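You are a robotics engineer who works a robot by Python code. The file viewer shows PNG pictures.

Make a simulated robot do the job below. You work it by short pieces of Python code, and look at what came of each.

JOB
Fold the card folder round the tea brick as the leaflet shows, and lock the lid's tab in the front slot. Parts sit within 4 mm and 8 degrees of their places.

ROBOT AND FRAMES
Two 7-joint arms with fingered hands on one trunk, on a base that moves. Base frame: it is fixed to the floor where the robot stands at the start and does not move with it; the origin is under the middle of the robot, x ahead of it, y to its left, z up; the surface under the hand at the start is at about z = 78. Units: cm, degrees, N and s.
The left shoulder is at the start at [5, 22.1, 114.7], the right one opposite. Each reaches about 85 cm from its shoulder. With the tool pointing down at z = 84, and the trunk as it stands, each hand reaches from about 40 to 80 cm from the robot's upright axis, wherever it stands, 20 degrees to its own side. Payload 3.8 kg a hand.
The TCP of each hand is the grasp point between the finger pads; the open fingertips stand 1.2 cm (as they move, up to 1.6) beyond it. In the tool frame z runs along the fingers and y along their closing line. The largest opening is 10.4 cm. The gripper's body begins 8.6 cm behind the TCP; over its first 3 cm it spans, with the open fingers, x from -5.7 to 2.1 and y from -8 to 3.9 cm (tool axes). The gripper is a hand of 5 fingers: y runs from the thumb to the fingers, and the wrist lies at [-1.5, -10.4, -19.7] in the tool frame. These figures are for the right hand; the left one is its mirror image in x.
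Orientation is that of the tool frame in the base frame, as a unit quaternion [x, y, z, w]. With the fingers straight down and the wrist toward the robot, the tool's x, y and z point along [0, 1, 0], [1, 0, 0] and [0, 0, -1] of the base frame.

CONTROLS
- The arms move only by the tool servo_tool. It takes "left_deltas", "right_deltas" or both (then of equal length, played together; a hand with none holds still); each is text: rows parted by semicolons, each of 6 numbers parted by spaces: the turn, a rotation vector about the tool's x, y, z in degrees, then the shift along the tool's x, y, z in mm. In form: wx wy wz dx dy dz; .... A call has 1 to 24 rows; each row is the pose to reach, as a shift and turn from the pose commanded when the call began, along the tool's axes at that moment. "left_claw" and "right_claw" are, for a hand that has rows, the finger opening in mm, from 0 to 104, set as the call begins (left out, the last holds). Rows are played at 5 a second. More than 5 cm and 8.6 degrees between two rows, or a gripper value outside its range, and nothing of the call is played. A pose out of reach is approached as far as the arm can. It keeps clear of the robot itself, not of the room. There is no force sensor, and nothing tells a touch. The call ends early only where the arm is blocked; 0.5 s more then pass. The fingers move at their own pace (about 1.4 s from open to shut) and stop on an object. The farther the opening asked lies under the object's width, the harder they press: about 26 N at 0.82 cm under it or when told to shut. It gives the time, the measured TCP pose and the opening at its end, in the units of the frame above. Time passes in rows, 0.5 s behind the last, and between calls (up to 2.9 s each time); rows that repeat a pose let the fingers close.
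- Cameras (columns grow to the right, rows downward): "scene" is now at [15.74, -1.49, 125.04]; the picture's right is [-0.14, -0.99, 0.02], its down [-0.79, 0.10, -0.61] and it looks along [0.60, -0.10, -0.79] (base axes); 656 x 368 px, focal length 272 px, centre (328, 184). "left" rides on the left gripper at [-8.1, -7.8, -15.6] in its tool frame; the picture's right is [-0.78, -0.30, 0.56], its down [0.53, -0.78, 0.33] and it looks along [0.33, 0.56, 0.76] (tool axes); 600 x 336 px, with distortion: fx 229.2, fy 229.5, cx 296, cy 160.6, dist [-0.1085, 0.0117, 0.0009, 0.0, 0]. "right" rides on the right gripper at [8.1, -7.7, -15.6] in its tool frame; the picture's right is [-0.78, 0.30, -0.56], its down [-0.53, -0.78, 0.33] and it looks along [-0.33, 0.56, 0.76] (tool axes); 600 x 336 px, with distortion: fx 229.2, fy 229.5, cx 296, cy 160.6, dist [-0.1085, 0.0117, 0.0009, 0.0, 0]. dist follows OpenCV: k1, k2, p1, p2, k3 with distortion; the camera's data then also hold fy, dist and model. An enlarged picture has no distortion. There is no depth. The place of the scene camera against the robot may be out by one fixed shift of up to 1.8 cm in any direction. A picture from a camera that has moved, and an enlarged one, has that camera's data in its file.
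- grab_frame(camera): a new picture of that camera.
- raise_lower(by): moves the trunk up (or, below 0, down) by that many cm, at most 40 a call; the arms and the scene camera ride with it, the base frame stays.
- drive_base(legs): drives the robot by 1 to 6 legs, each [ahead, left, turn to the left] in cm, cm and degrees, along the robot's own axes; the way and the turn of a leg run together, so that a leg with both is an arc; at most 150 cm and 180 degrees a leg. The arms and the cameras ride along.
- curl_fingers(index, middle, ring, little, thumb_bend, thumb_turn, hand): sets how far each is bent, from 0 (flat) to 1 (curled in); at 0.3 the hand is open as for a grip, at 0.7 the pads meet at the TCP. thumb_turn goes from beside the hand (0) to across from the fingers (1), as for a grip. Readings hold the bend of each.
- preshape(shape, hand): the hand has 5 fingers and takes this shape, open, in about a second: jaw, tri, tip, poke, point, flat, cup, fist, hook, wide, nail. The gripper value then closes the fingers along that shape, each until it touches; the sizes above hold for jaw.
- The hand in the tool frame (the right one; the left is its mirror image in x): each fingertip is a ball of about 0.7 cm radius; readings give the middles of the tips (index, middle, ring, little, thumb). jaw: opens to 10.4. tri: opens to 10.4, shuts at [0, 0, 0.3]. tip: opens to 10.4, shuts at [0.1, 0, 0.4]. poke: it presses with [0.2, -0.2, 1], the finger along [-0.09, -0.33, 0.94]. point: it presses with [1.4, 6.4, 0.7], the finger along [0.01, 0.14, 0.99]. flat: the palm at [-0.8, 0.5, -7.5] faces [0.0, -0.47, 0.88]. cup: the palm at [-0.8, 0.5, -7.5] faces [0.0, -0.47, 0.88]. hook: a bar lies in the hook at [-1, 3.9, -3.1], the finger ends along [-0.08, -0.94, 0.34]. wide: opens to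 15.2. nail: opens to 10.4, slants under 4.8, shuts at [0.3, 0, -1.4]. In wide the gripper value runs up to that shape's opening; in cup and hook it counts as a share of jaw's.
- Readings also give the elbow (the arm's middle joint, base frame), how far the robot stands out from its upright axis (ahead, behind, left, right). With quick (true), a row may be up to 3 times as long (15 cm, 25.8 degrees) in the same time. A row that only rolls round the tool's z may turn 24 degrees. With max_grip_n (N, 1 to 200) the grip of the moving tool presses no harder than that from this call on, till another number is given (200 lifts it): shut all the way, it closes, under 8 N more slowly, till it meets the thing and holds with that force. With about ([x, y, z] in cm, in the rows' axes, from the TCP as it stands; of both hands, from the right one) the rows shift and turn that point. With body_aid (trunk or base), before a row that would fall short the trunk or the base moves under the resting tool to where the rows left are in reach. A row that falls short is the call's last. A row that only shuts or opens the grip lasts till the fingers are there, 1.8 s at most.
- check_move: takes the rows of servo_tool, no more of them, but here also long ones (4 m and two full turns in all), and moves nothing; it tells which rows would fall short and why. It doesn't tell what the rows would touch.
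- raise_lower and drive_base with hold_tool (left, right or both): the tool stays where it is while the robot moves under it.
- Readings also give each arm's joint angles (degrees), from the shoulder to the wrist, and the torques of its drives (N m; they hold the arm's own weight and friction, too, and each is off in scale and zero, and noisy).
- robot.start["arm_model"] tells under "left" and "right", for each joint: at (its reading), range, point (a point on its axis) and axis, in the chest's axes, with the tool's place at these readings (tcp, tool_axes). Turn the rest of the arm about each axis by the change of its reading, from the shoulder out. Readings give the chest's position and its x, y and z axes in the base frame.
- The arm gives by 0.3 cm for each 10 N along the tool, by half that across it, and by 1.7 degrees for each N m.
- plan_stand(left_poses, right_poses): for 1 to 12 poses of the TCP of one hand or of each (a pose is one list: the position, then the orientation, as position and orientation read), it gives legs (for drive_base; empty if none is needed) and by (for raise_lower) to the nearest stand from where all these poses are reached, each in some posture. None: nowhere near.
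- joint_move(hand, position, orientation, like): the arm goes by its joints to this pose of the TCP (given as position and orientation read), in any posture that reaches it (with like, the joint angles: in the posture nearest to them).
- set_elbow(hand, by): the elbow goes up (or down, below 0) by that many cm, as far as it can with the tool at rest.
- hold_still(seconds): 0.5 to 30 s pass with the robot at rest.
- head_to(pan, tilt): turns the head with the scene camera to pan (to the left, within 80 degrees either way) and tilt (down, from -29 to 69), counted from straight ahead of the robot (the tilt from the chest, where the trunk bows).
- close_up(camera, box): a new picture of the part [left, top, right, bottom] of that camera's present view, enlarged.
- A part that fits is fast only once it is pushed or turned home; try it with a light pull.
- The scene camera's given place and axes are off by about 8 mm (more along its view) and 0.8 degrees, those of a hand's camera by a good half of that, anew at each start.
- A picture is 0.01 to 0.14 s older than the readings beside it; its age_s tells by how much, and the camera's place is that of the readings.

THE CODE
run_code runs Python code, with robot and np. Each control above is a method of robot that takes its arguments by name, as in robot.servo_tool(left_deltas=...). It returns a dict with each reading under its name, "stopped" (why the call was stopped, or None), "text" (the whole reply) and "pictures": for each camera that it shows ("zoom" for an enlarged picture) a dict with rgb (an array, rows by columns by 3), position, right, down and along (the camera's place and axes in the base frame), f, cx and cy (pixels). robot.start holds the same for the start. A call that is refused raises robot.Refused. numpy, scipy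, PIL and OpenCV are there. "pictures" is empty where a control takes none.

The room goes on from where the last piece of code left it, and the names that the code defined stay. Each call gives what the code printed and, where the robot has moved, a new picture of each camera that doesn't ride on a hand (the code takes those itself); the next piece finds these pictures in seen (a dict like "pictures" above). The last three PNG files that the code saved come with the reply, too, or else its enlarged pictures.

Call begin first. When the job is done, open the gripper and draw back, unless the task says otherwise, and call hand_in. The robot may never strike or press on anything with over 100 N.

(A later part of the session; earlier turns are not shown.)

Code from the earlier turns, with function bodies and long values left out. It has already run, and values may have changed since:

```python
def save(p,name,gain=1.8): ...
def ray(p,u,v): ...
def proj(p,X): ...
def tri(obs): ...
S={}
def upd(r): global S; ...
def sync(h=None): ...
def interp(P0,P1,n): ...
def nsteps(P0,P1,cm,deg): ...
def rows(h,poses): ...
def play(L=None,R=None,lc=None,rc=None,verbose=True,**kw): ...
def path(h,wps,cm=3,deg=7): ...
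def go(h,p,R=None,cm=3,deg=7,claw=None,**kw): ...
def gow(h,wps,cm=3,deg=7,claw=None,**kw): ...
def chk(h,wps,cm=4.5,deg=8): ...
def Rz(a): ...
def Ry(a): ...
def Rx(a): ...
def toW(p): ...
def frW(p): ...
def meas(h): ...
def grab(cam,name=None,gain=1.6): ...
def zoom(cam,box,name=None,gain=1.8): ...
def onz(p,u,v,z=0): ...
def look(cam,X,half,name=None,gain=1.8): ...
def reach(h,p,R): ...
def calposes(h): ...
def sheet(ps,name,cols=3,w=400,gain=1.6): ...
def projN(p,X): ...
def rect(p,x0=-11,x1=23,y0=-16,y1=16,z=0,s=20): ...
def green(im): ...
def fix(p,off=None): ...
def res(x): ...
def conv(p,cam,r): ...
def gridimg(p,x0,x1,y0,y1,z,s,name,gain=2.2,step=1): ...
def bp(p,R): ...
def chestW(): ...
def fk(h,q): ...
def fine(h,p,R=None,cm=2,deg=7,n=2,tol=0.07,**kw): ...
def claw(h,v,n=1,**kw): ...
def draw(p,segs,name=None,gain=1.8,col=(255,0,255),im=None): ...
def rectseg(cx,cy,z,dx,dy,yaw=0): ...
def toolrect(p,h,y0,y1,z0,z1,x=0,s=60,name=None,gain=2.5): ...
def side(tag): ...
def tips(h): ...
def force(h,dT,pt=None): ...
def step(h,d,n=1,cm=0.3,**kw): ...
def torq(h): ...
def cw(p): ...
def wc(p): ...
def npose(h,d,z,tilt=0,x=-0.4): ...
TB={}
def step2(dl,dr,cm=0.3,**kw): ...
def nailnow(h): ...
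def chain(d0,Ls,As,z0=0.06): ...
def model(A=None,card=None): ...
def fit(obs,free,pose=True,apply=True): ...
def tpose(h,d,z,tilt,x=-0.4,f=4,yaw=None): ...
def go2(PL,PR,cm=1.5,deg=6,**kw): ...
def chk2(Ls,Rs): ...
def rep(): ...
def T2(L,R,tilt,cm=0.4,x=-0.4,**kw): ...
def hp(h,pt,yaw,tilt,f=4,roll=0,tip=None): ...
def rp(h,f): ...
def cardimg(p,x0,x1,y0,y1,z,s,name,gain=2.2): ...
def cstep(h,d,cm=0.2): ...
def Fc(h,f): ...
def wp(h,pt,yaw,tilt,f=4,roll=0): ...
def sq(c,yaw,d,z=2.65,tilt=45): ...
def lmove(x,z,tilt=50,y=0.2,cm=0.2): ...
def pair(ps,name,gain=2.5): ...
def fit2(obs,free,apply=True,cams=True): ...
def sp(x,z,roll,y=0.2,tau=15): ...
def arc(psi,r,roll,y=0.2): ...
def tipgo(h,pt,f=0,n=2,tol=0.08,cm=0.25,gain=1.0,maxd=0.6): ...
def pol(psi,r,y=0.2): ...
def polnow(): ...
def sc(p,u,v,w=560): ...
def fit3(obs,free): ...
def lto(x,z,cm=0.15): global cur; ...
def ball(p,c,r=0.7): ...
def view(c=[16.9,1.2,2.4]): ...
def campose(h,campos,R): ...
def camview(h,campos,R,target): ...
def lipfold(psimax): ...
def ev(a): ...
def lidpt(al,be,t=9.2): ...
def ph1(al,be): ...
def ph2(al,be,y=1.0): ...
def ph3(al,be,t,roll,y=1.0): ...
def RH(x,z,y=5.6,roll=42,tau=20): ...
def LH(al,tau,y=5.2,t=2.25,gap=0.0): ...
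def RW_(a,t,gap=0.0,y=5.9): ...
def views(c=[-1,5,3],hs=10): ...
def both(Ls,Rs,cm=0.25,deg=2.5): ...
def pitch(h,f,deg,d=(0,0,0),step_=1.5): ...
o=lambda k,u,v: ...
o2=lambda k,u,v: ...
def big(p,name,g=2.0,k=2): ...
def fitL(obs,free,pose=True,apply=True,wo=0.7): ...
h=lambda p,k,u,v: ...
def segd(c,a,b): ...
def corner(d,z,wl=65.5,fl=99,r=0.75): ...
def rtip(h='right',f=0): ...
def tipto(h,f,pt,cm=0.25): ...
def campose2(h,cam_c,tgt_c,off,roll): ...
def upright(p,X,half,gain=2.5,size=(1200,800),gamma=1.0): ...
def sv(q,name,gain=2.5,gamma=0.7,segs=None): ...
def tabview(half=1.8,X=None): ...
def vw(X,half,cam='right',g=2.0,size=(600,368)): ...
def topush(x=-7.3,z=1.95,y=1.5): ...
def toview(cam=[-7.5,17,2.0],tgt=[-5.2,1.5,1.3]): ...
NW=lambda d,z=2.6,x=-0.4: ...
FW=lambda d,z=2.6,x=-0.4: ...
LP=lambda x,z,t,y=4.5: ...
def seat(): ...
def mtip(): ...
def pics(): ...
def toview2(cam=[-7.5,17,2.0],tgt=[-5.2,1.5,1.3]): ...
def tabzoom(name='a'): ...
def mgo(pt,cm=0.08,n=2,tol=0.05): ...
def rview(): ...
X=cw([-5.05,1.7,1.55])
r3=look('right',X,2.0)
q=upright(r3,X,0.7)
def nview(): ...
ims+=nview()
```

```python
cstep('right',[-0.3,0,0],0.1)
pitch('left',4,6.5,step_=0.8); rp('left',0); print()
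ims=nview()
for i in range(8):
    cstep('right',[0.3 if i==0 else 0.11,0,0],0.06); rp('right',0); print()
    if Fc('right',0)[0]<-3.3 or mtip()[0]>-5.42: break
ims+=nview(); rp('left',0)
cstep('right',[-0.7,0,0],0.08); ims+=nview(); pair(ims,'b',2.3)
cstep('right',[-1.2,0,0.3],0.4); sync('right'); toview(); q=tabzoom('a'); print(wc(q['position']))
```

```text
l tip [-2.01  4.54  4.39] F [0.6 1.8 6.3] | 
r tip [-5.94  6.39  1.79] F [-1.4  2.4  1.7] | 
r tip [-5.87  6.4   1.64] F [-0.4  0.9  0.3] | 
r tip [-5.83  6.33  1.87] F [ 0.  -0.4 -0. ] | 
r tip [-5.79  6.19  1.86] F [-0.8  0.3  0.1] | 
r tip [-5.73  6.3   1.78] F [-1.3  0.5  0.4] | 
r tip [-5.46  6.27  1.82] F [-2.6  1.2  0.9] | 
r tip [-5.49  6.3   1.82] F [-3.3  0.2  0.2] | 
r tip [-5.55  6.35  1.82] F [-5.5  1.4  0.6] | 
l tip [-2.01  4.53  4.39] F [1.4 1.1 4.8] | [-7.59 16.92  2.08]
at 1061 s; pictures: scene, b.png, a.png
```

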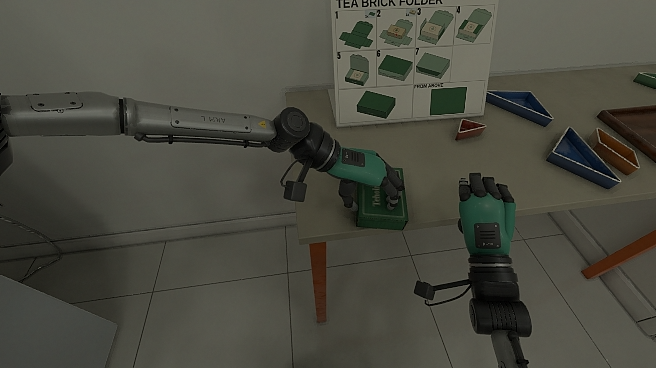

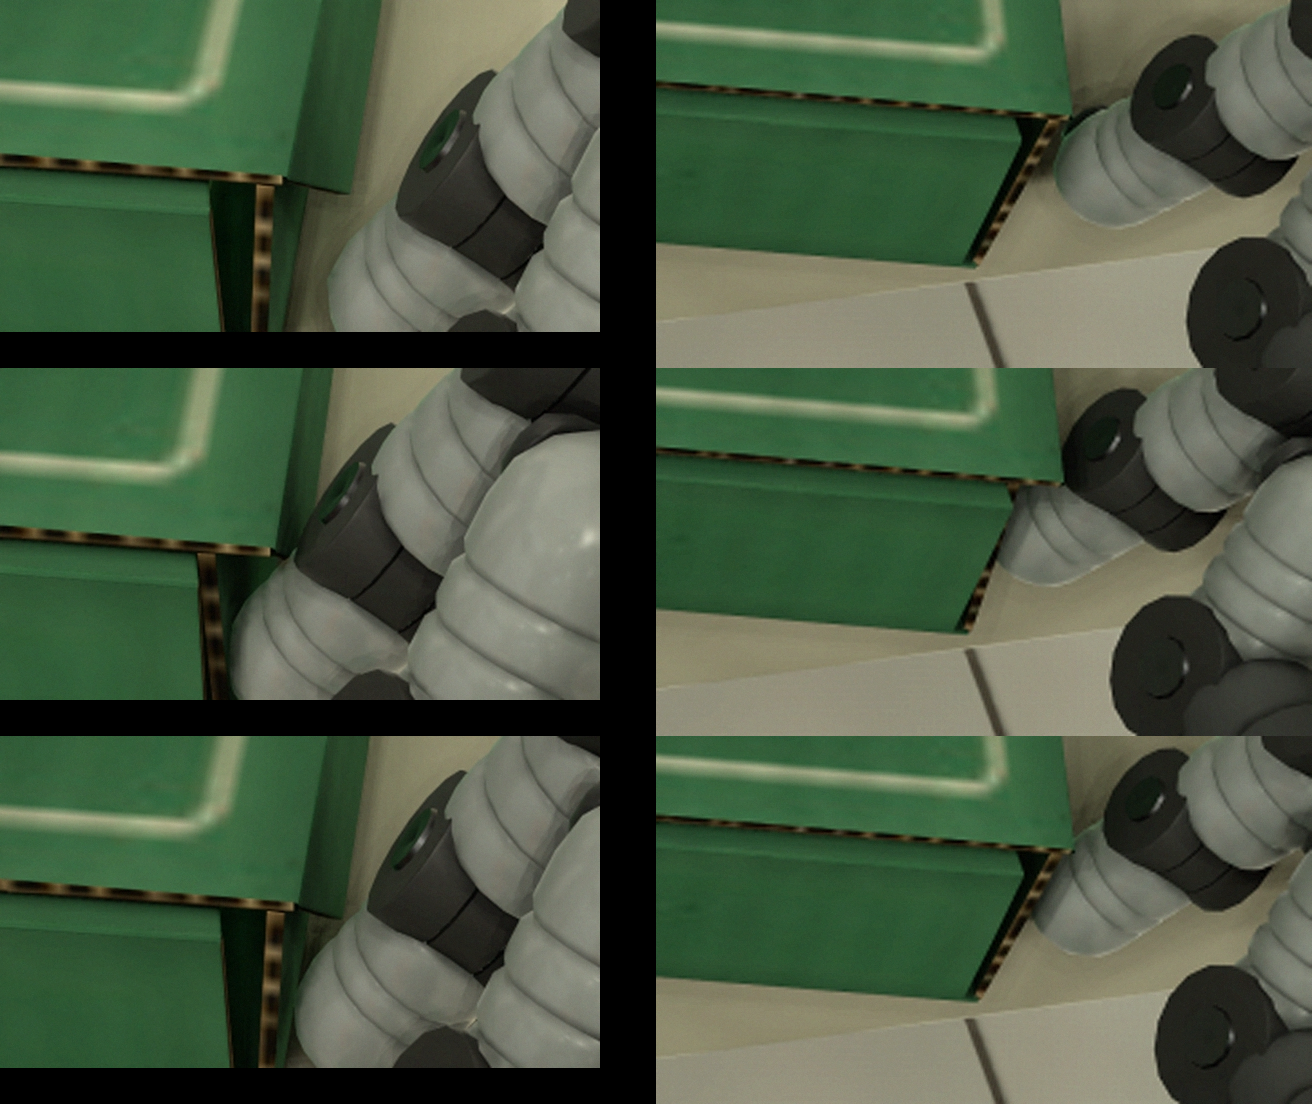

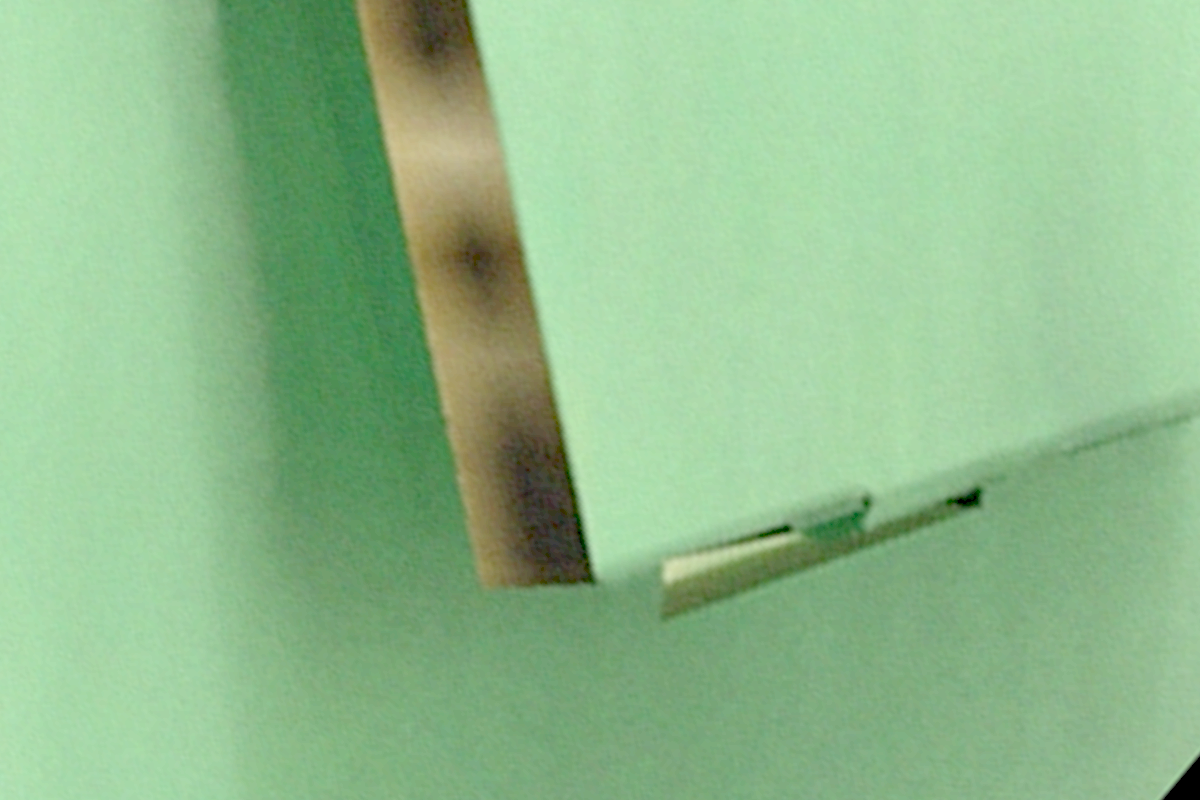

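```python
pitch('left',4,-4,step_=0.8); pitch('left',4,-2.5,step_=0.6); rp('left',0); print()
ims=[tabview(),vw([-3.5,4.5,2.8],3.5)]
topush(x=-6.4,z=1.55,y=6.4); TB['right']=torq('right')
mgo([-6.0,6.4,1.55]); ims+=nview()
for i in range(7):
    cstep('right',[0.11,0,0],0.06); rp('right',0); print()
    if Fc('right',0)[0]<-3 or mtip()[0]>-5.48: break
ims+=nview()
cstep('right',[-0.6,0,0],0.06); rp('right',0); ims+=nview(); pair(ims,'a',2.3)
```

```text
l tip [-1.61  4.26  4.87] F [-1.3  0.3  0.1] | 
right at [-8.37 -7.07  1.64] err [-0.03 -0.02  0.04] rot 0.2 open 0.0
r tip [-6.18  6.51  1.69] F [ 0.2  0.6 -0. ] | 
r tip [-6.05  6.46  1.54] F [-1.4  2.8  1.1] | 
r tip [-6.03  6.52  1.63] F [-0.5  1.   0.4] | 
r tip [-5.81  6.58  1.7 ] F [-1.8  3.3  1.1] | 
r tip [-5.9   6.35  1.46] F [-1.   0.9  0.3] | 
r tip [-5.7   6.29  1.4 ] F [-1.4  1.   0.4] | 
r tip [-5.63  6.37  1.49] F [-2.9  4.1  2. ] | 
r tip [-5.54  6.22  1.53] F [-2.3  2.2  1.3] | 
r tip [-6.02  6.39  1.55] F [-0.8  1.9  0.6] |
at 1078 s; pictures: scene, a.png
```

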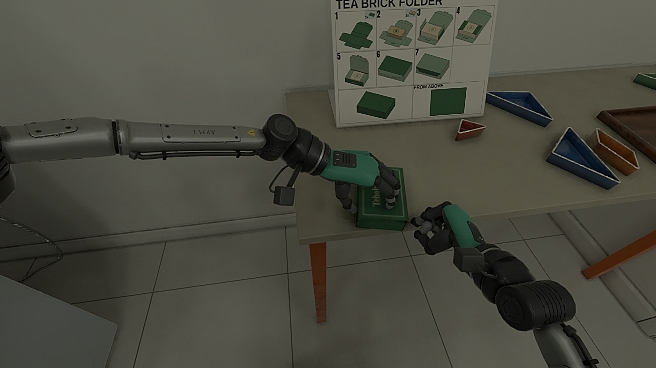

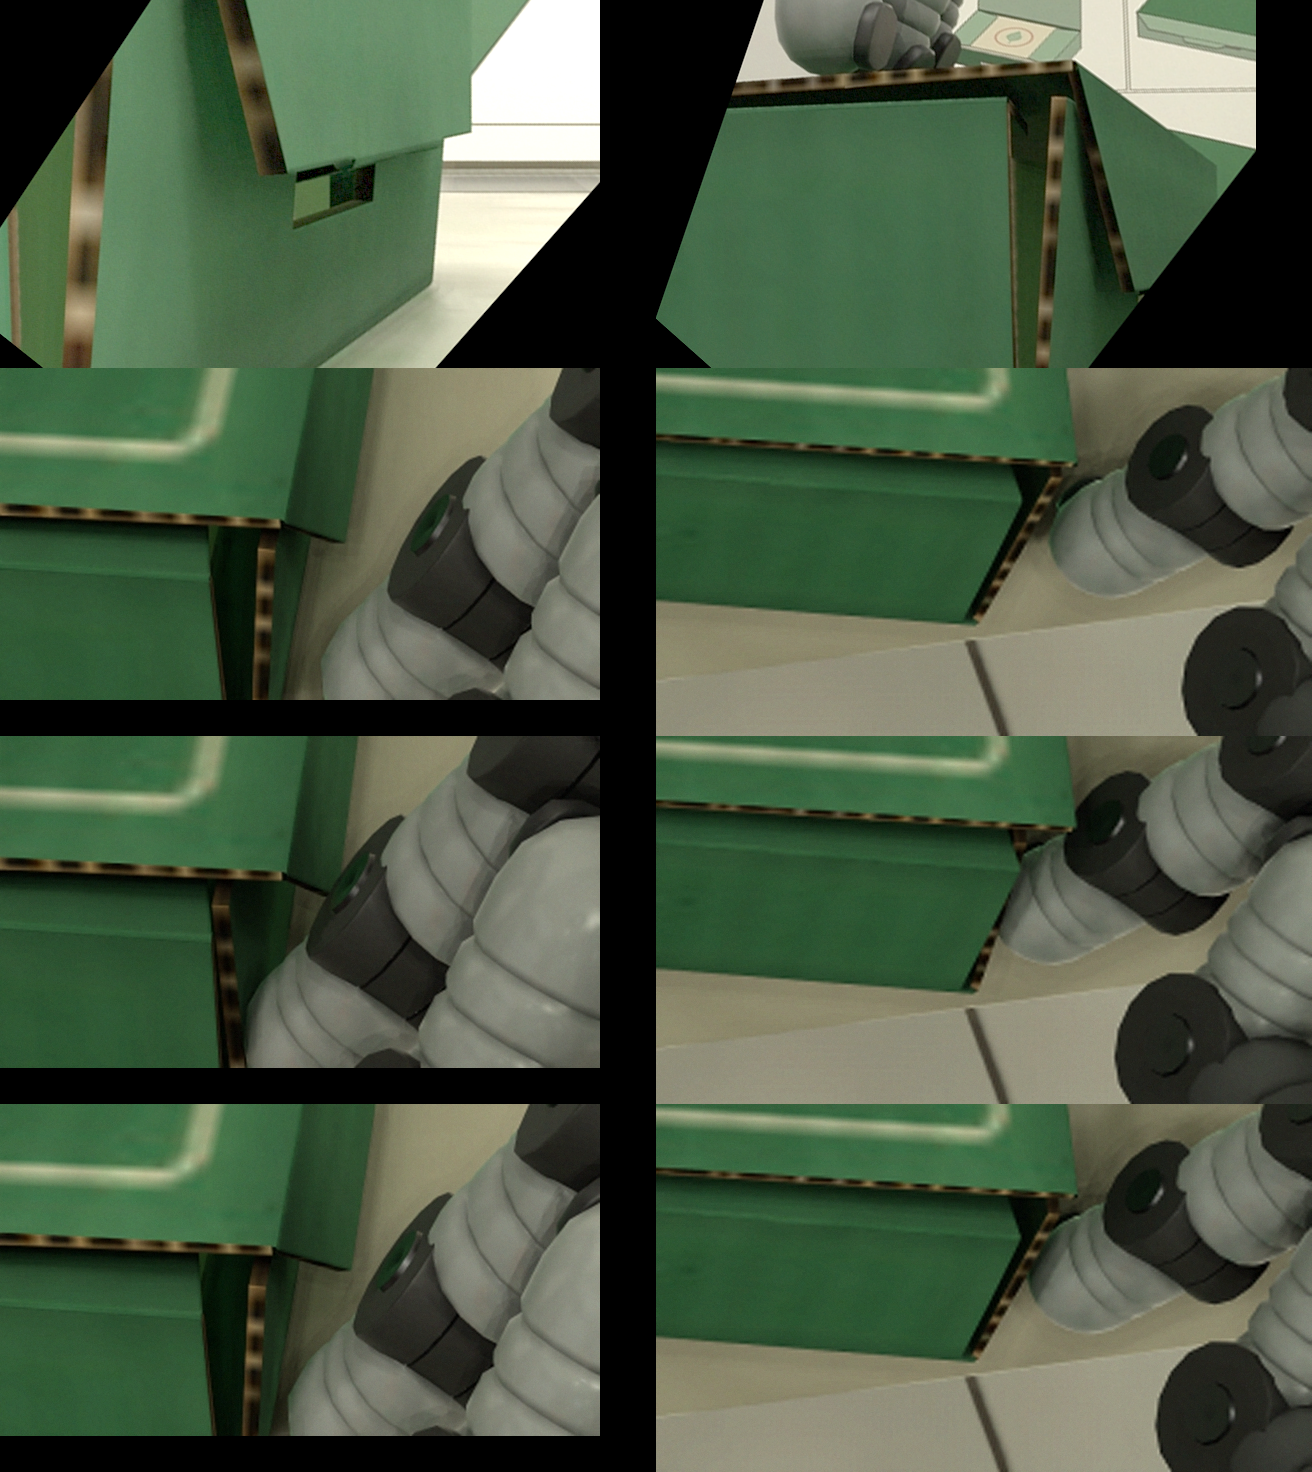

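```python
ims=[]
for i in range(6):
    cstep('right',[0.11,0,0],0.06); rp('right',0); print()
    if Fc('right',0)[0]<-3 or mtip()[0]>-5.5: break
ims+=nview()
cstep('right',[-0.6,0,0],0.06); rp('right',0); ims+=nview()
cstep('right',[-1.2,0,0.3],0.4); sync('right'); toview(); ims+=[tabview(),vw([-3.5,4.5,2.8],3.5)]; pair(ims,'b',2.3); q=tabzoom('a'); print(wc(q['position']))
```

```text
r tip [-6.02  6.39  1.54] F [-0.8  2.   0.8] | 
r tip [-5.82  6.52  1.59] F [-1.4  3.7  1.3] | 
r tip [-5.72  6.43  1.57] F [-1.6  2.5  1.1] | 
r tip [-5.7  6.4  1.6] F [-2.1  3.1  1.5] | 
r tip [-5.6   6.42  1.67] F [-3.2  3.5  1.7] | 
r tip [-6.13  6.47  1.52] F [-0.4  0.8  0.1] | [-7.51 16.83  2.12]
at 1090 s; pictures: scene, b.png, a.png
```

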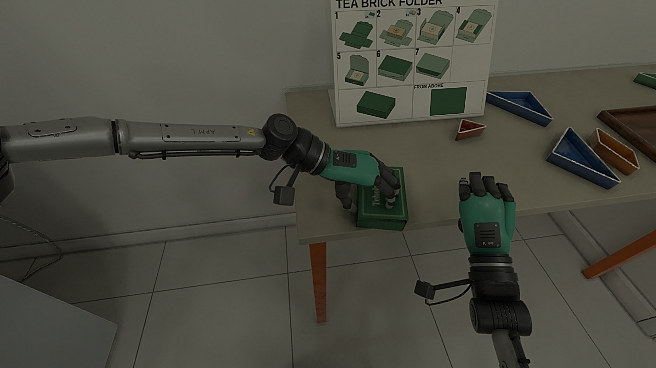

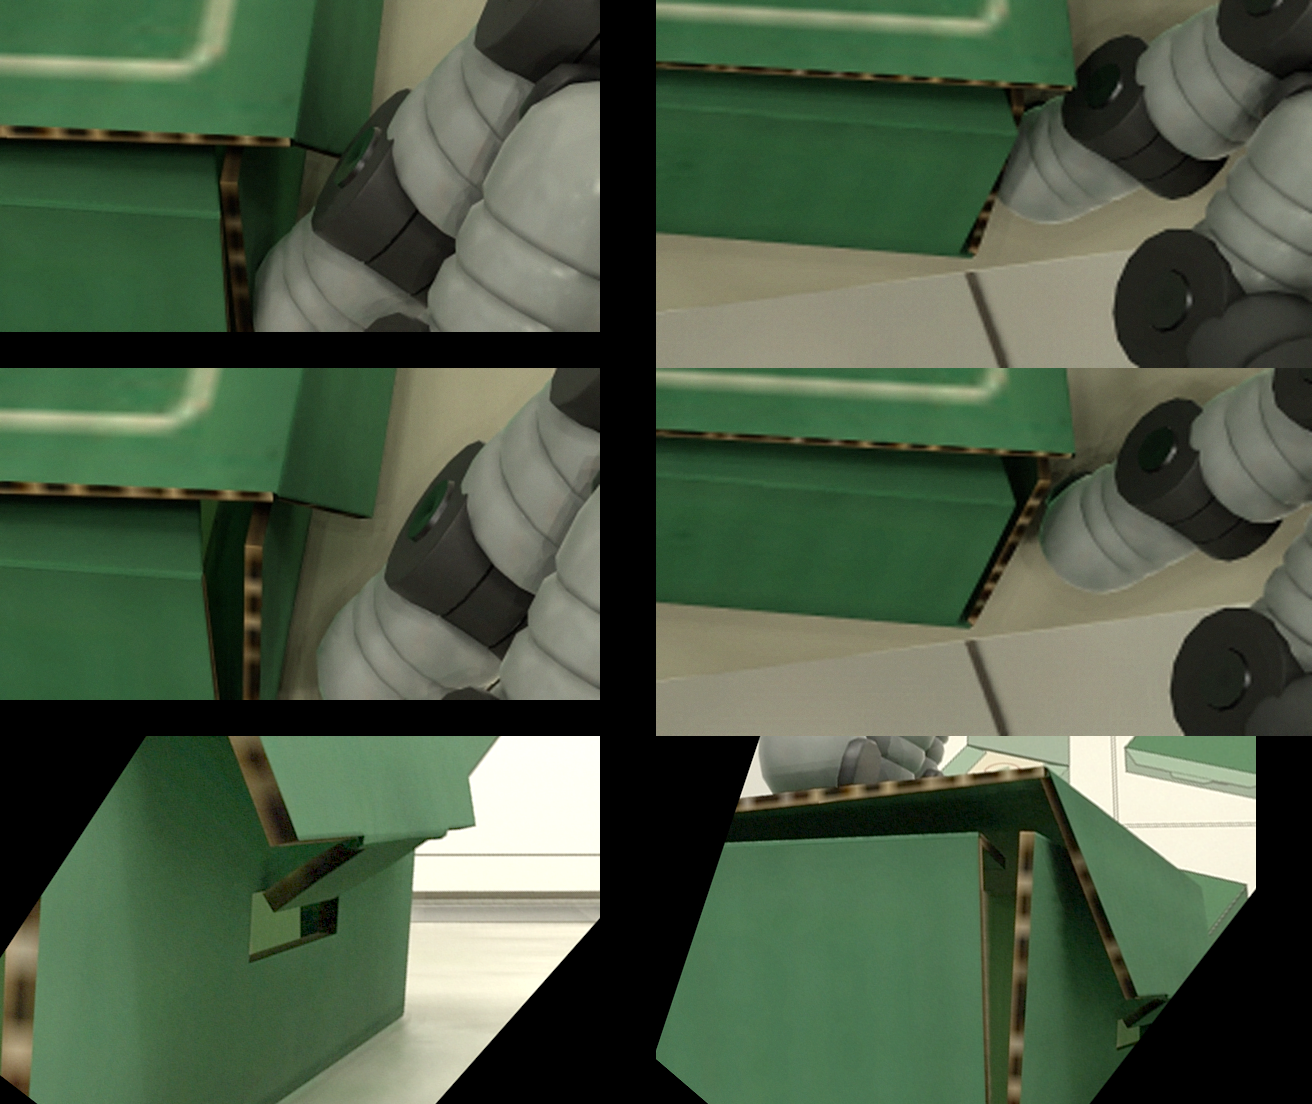

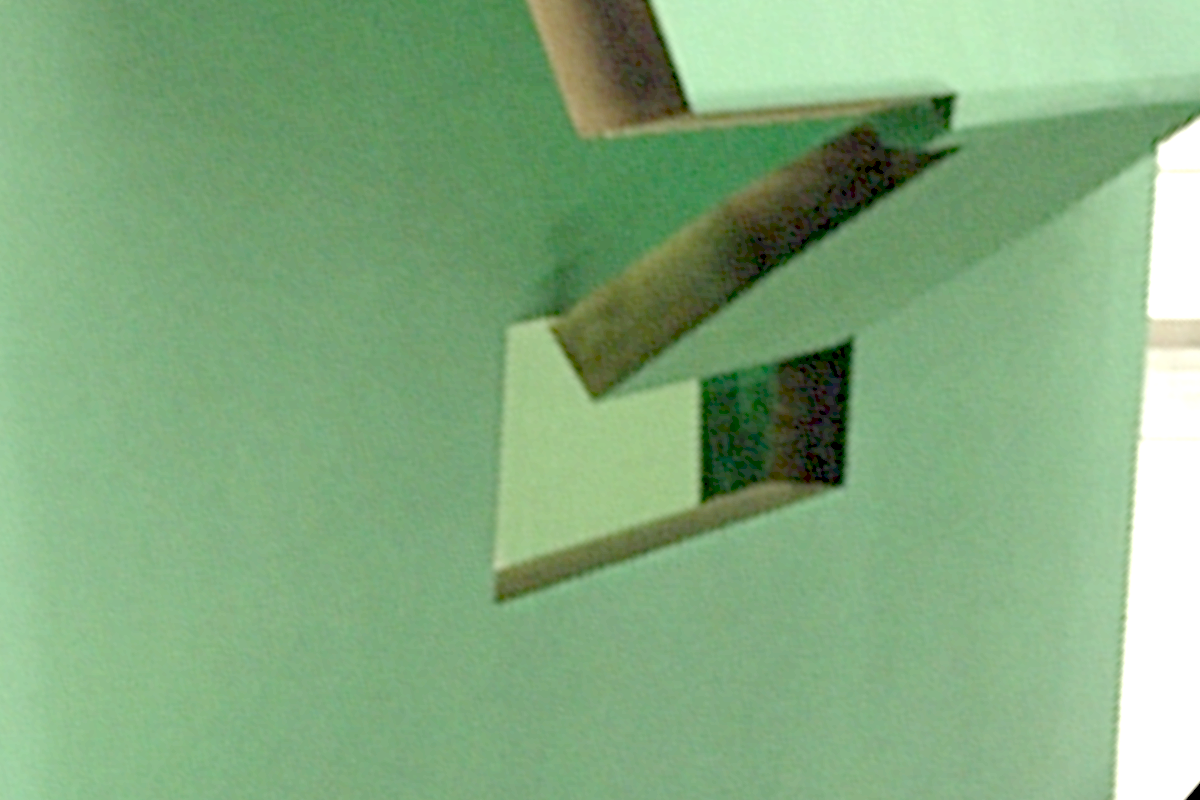

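```python
ims=[]
for i in range(4):
    pitch('left',4,1.0,step_=0.35); upd(robot.hold_still(seconds=0.5)); rp('left',0); print()
    ims.append(tabview(1.2,cw([-5.0,1.7,1.4])))
pair(ims,'a')
```

```text
l tip [-1.74  4.3   4.69] F [0.2 1.1 0.4] | 
l tip [-1.81  4.32  4.6 ] F [0.8 1.1 1.5] | 
l tip [-1.71  4.37  4.56] F [-1.5  0.8  0.6] | 
l tip [-1.78  4.32  4.32] F [-0.8  1.6  1. ] |
at 1095 s; pictures: scene, a.png
```

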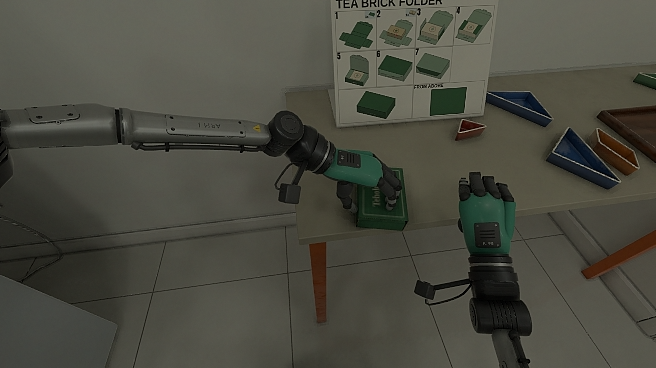

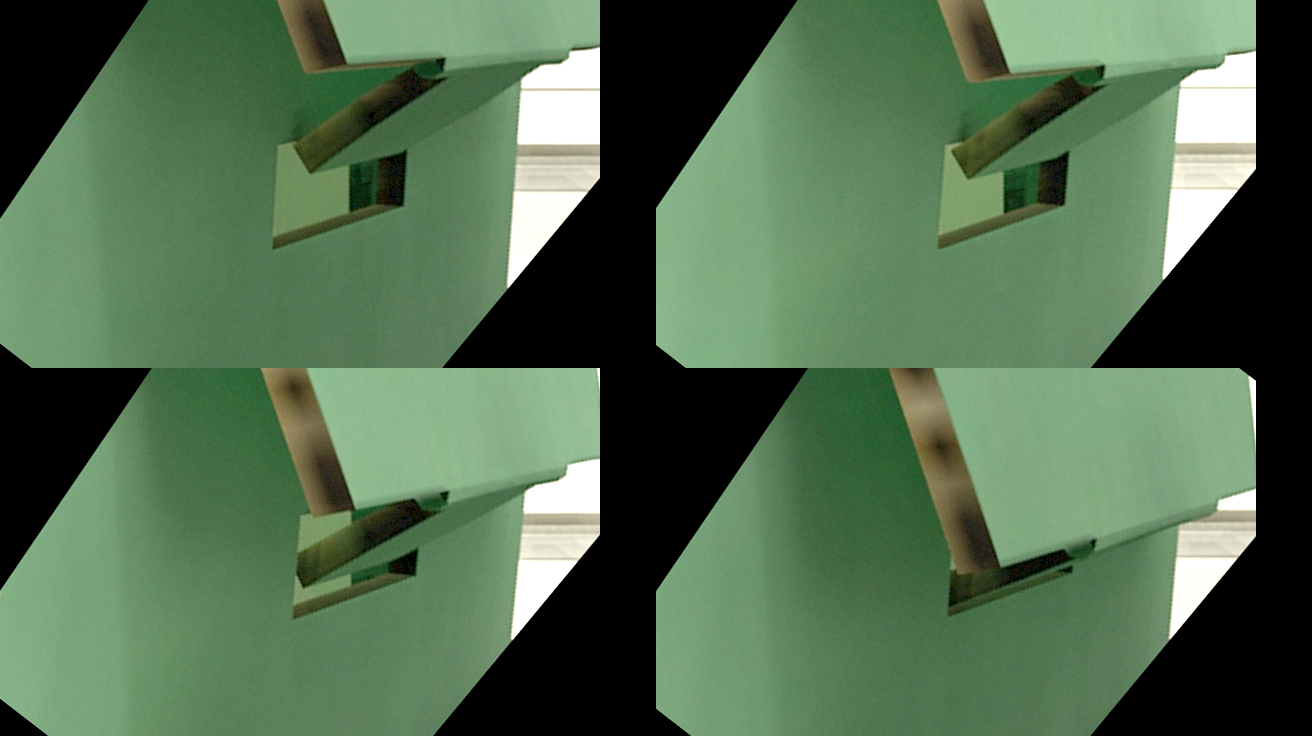

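```python
ims=[]
for i in range(3):
    pitch('left',4,1.2,step_=0.4); upd(robot.hold_still(seconds=0.5)); rp('left',0); print()
    ims.append(tabview(1.2,cw([-5.0,1.7,1.4])))
    if Fc('left',0)[2]>7: break
ims.append(vw([-4.5,5.5,2.4],3.0))
pair(ims,'b'); q=tabzoom('a')
```

```text
l tip [-1.84  4.28  4.29] F [-1.7  1.7  0.8] | 
l tip [-1.73  4.22  4.32] F [-1.8  0.8  4.2] | 
l tip [-1.8   4.41  4.43] F [-1.4  2.6  6.4] |
at 1100 s; pictures: scene, b.png, a.png
```

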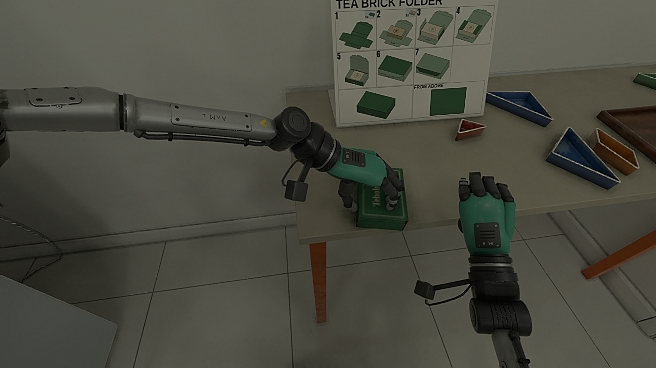

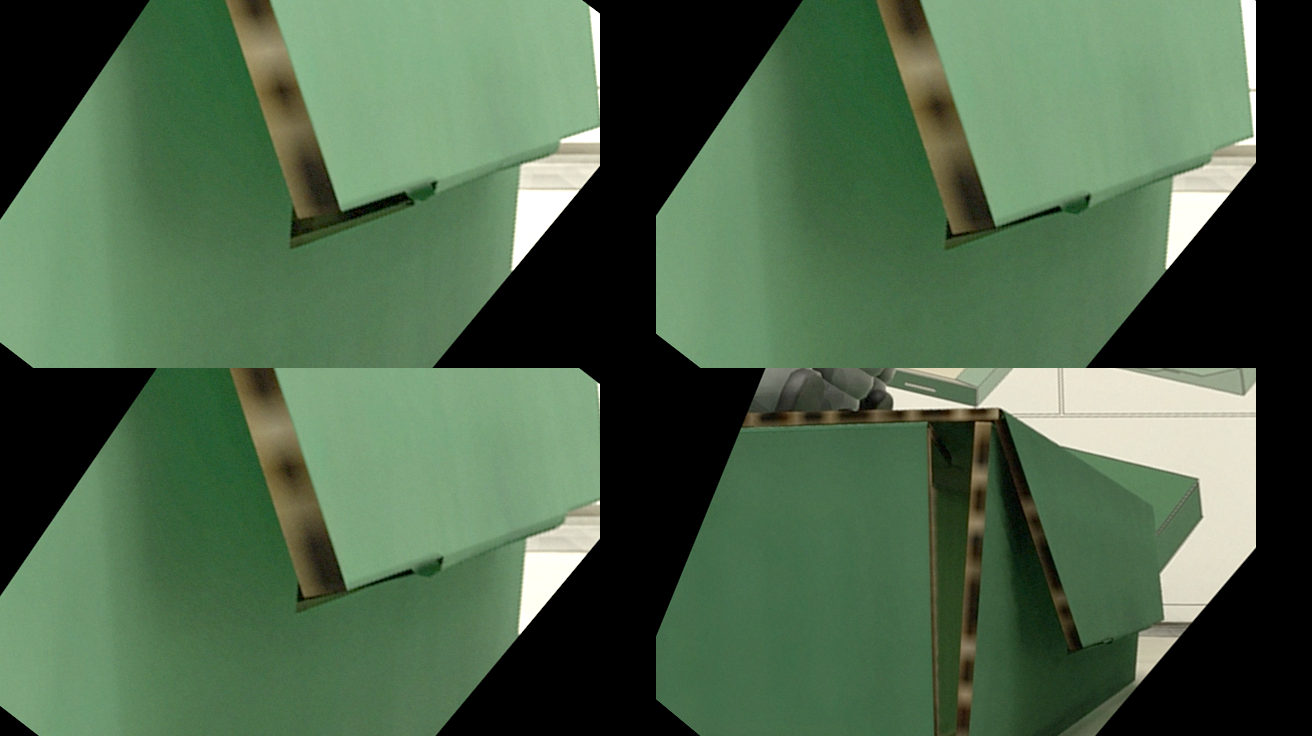

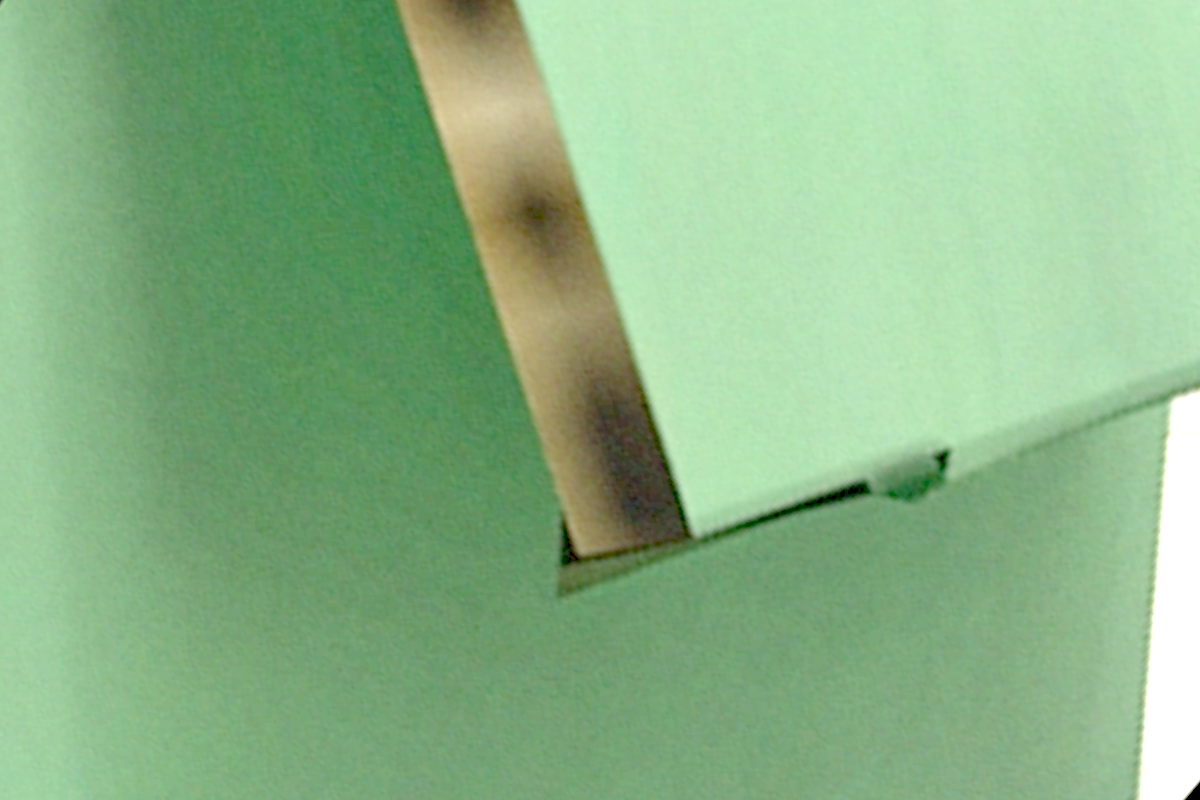

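```python
topush(x=-6.8,z=1.85,y=0.5); TB['right']=torq('right')
def fview(): return [look('right',cw([-5.3,4.5,2.3]),3.5), look('scene',cw([-4.5,6.8,2]),3.0)]
mgo([-6.3,0.5,1.85]); n=0
for i in range(10):
    cstep('right',[0.11,0,0],0.06); rp('right',0); print()
    F=Fc('right',0)[0]; n+=mtip()[0]>-5.68
    if F<-3.5 or n>=2: break
ims=fview(); pair(ims,'a',2.3); rp('left',0)
```

```text
right at [-2.52 -7.91  1.91] err [-0.02  0.06  0.01] rot 0.6 open 0.0
r tip [-6.34  0.44  1.8 ] F [-1.2  1.7  0.8] | 
r tip [-6.23  0.51  1.88] F [-1.1  1.4  0.6] | 
r tip [-6.01  0.47  1.81] F [-0.5  0.4 -0.1] | 
r tip [-6.01  0.47  1.81] F [-0.5  0.5  0.1] | 
r tip [-6.04  0.25  1.93] F [-0.3 -0.3 -0.4] | 
r tip [-6.04  0.11  1.76] F [-5.3  2.8  1.4] | 
l tip [-1.83  4.35  4.46] F [-1.2  2.   7.1] |
at 1111 s; pictures: scene, a.png
```

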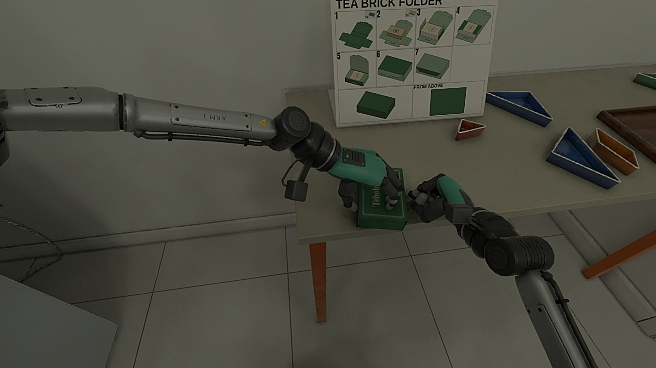

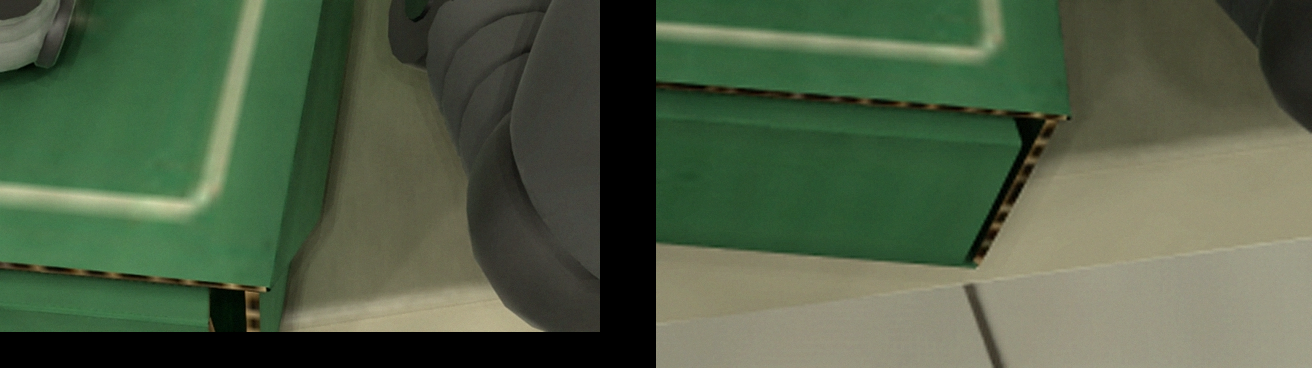

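```python
pitch('left',4,-1.2,step_=0.6); rp('left',0); rp('right',0); print()
ims=fview()
for i in range(2):
    cstep('right',[0.13,0,0],0.06); rp('right',0); print(S['right_fingertips'][0]); ims+=fview()
    if Fc('right',0)[0]<-6: break
pair(ims,'a',2.3)
```

```text
l tip [-1.79  4.33  4.33] F [-0.4  0.9  4.5] | r tip [-5.99  0.32  1.77] F [-3.9  0.3  0.8] | 
r tip [-5.87  0.61  1.78] F [-2.6 -0.2 -0.1] | [0.26, -0.22, 0.22]
r tip [-5.7   0.44  1.79] F [-4.7  4.4  1.7] | [0.15, -0.01, 0.33]
at 1114 s; pictures: scene, a.png
```

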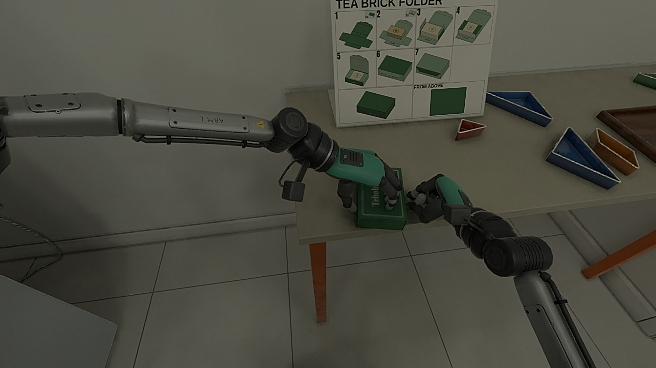

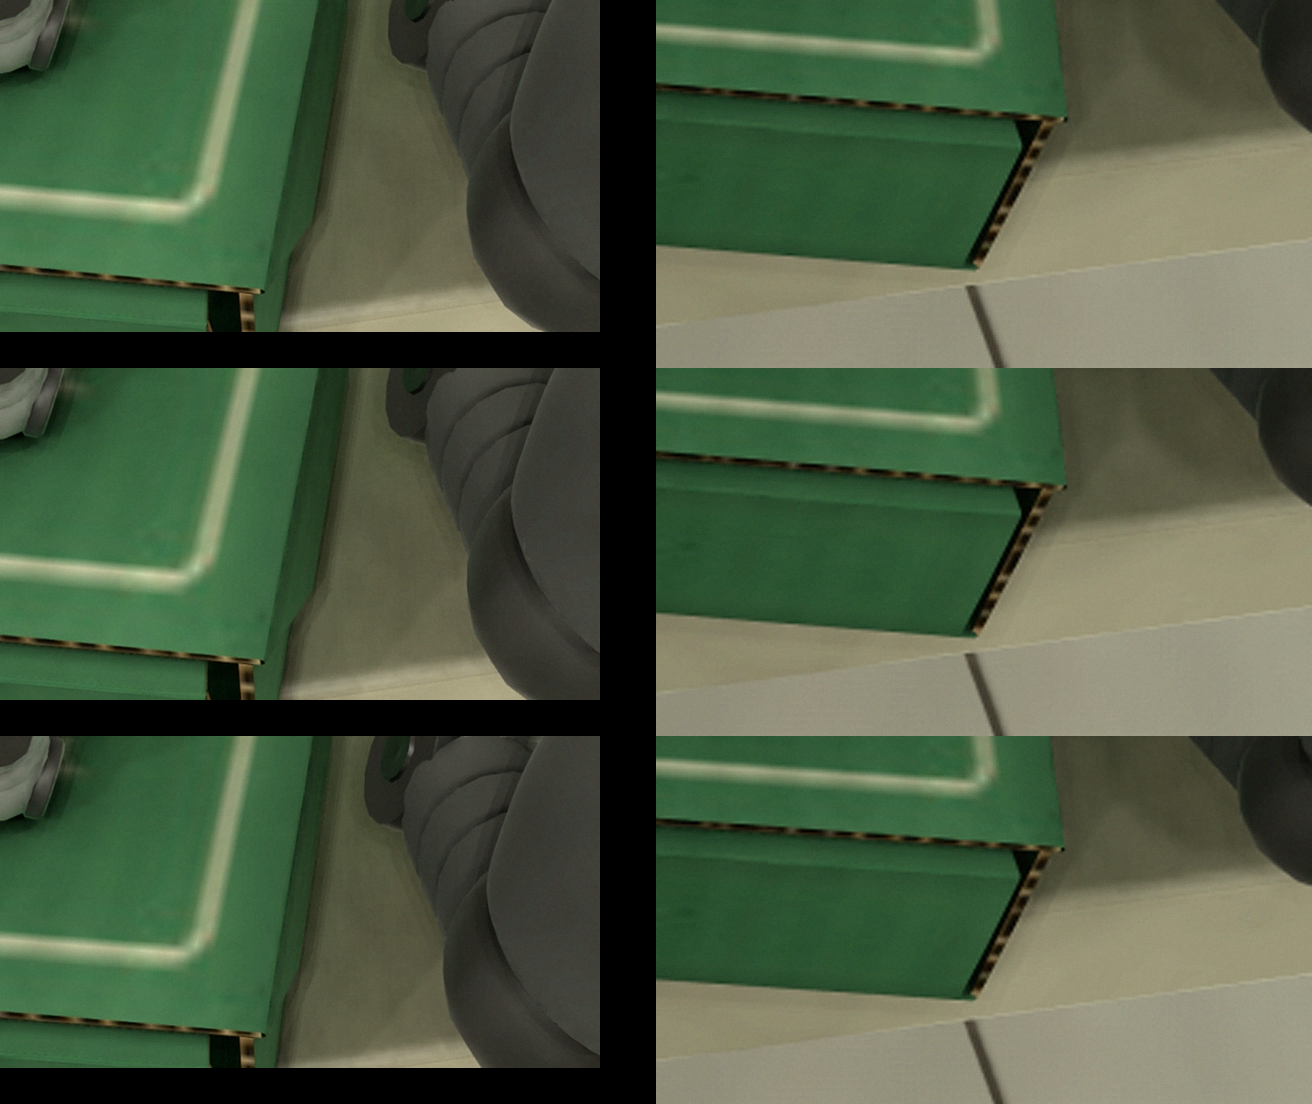

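```python
pitch('left',4,-3,step_=0.6); pitch('left',4,-3,step_=0.6); upd(robot.hold_still(seconds=2)); rp('left',0); rp('right',0); print()
ims=fview()
cstep('right',[-0.15,0,0.08],0.03); upd(robot.hold_still(seconds=1)); rp('right',0); ims+=fview()
cstep('right',[-0.5,0,0.0],0.04); rp('right',0); ims+=fview()
cstep('right',[-0.8,0,0],0.3); sync('right')
toview(); ims.append(tabview()); ims.append(vw([-4,6,3],3.5)); pair(ims,'b',2.2)
X=cw([-5.0,1.7,1.5]); r3=look('right',X,2.0); q=upright(r3,X,0.7); sv(q,'a',4,0.5); print(wc(q['position']))
```

```text
l tip [-1.66  4.39  4.71] F [ 0.2  0.8 -0.4] | r tip [-5.63  0.34  1.68] F [-2.4  2.3  1.2] | 
r tip [-5.82  0.49  1.79] F [ 0.1 -0.2 -0.3] | r tip [-6.23  0.41  2.04] F [ 0.3  0.1 -0.1] | [-7.48 17.14  1.98]
at 1132 s; pictures: scene, b.png, a.png
```

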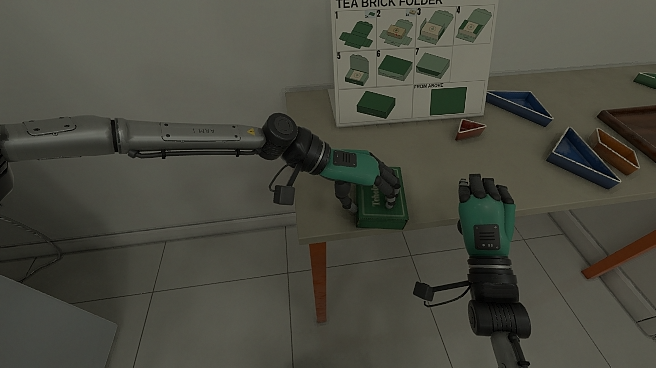

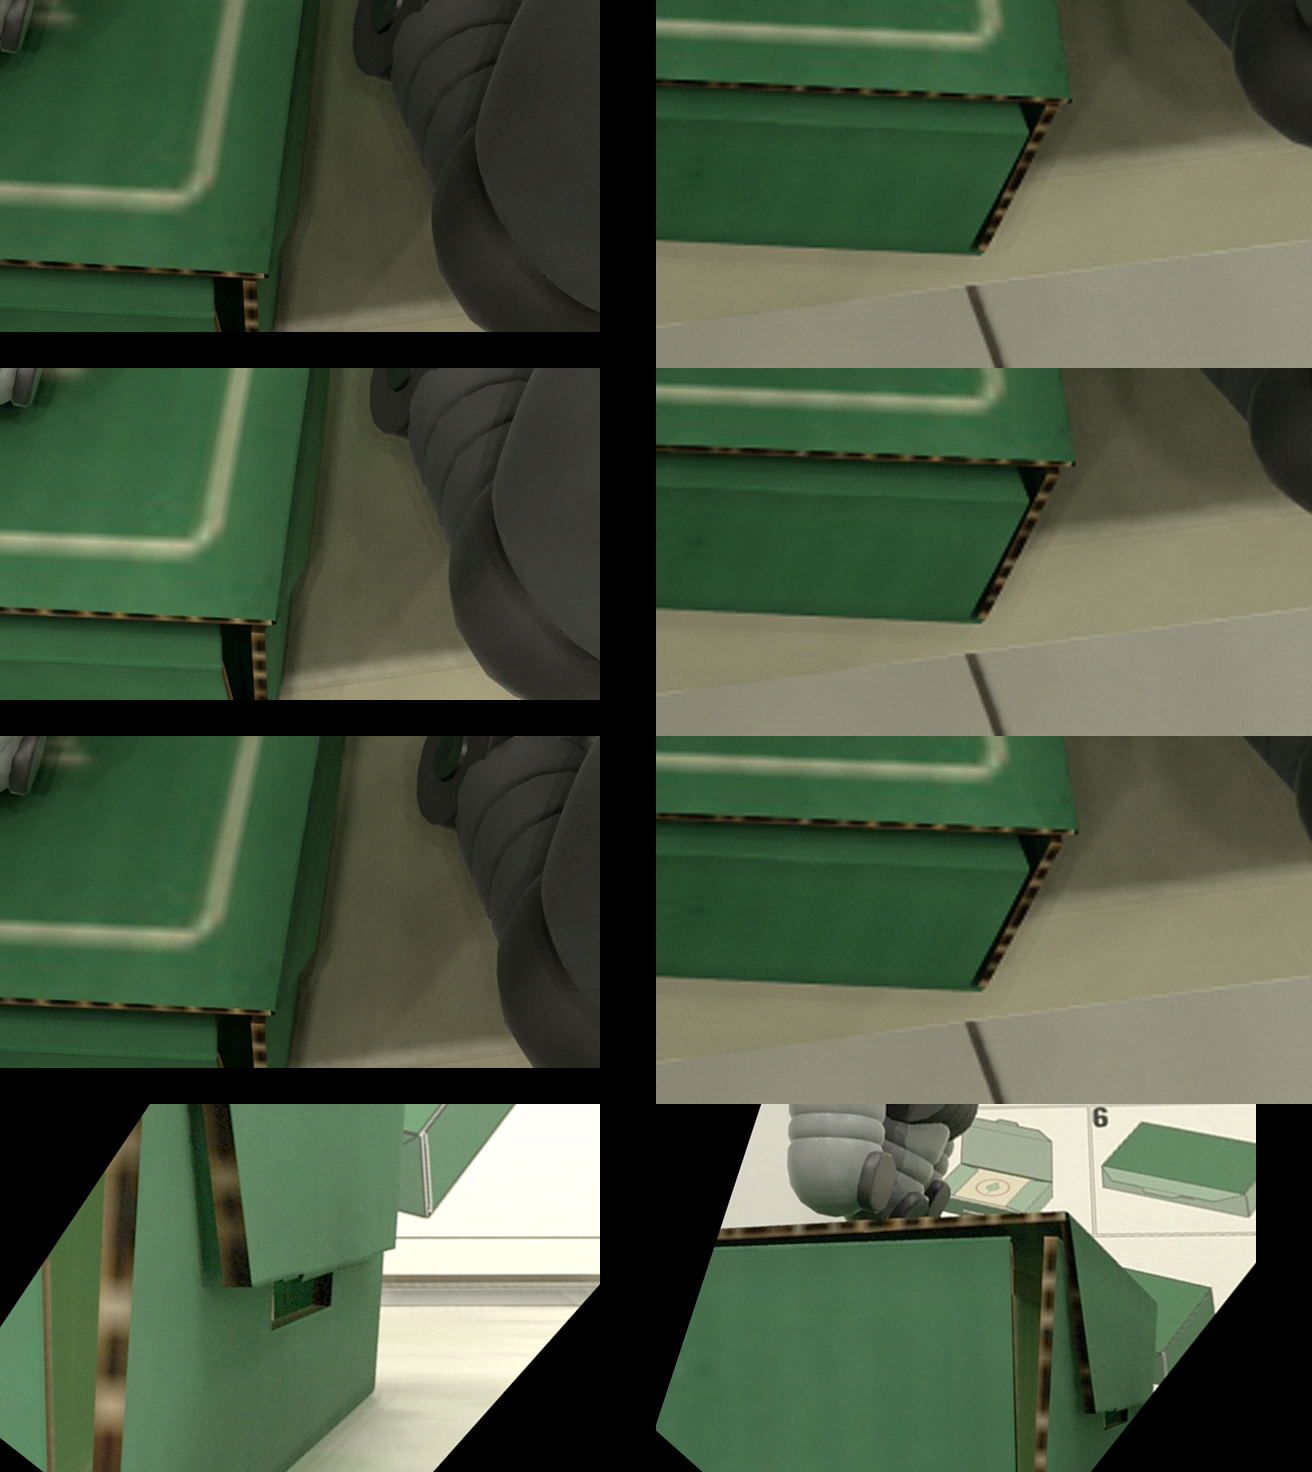

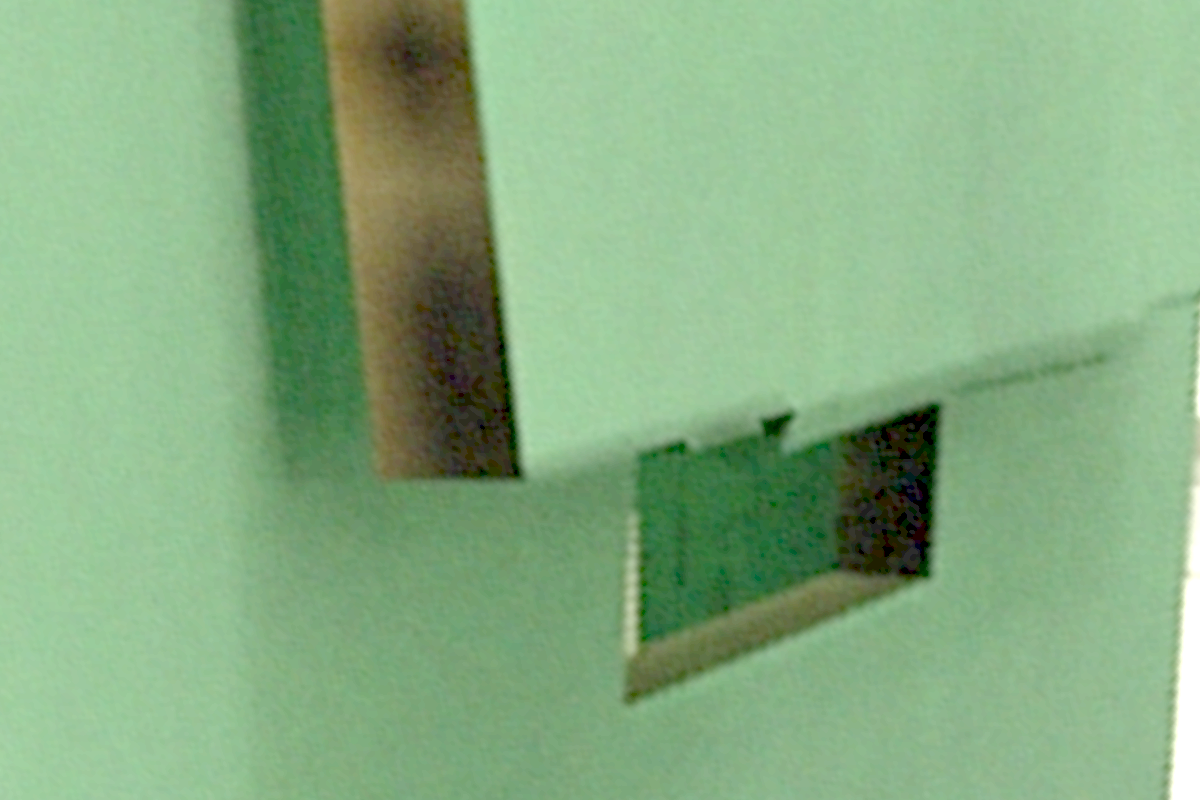

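```python
pitch('left',4,-3,step_=0.5); cstep('left',[0.8,0,0.2],0.15); cstep('left',[1.5,0,2],0.5); cstep('left',[6,0,5],1.5); sync('left')
upd(robot.hold_still(seconds=5))
X=cw([-5.0,1.7,1.5]); r3=look('right',X,2.0); q=upright(r3,X,0.7); sv(q,'c',4,0.5)
s1=look('scene',cw([-0.4,0,2.0]),14); big(s1,'a'); s2=look('scene',cw([-0.4,6,2.5]),6.5); big(s2,'b')
```

```text
at 1143 s; pictures: scene, c.png, a.png, b.png
```

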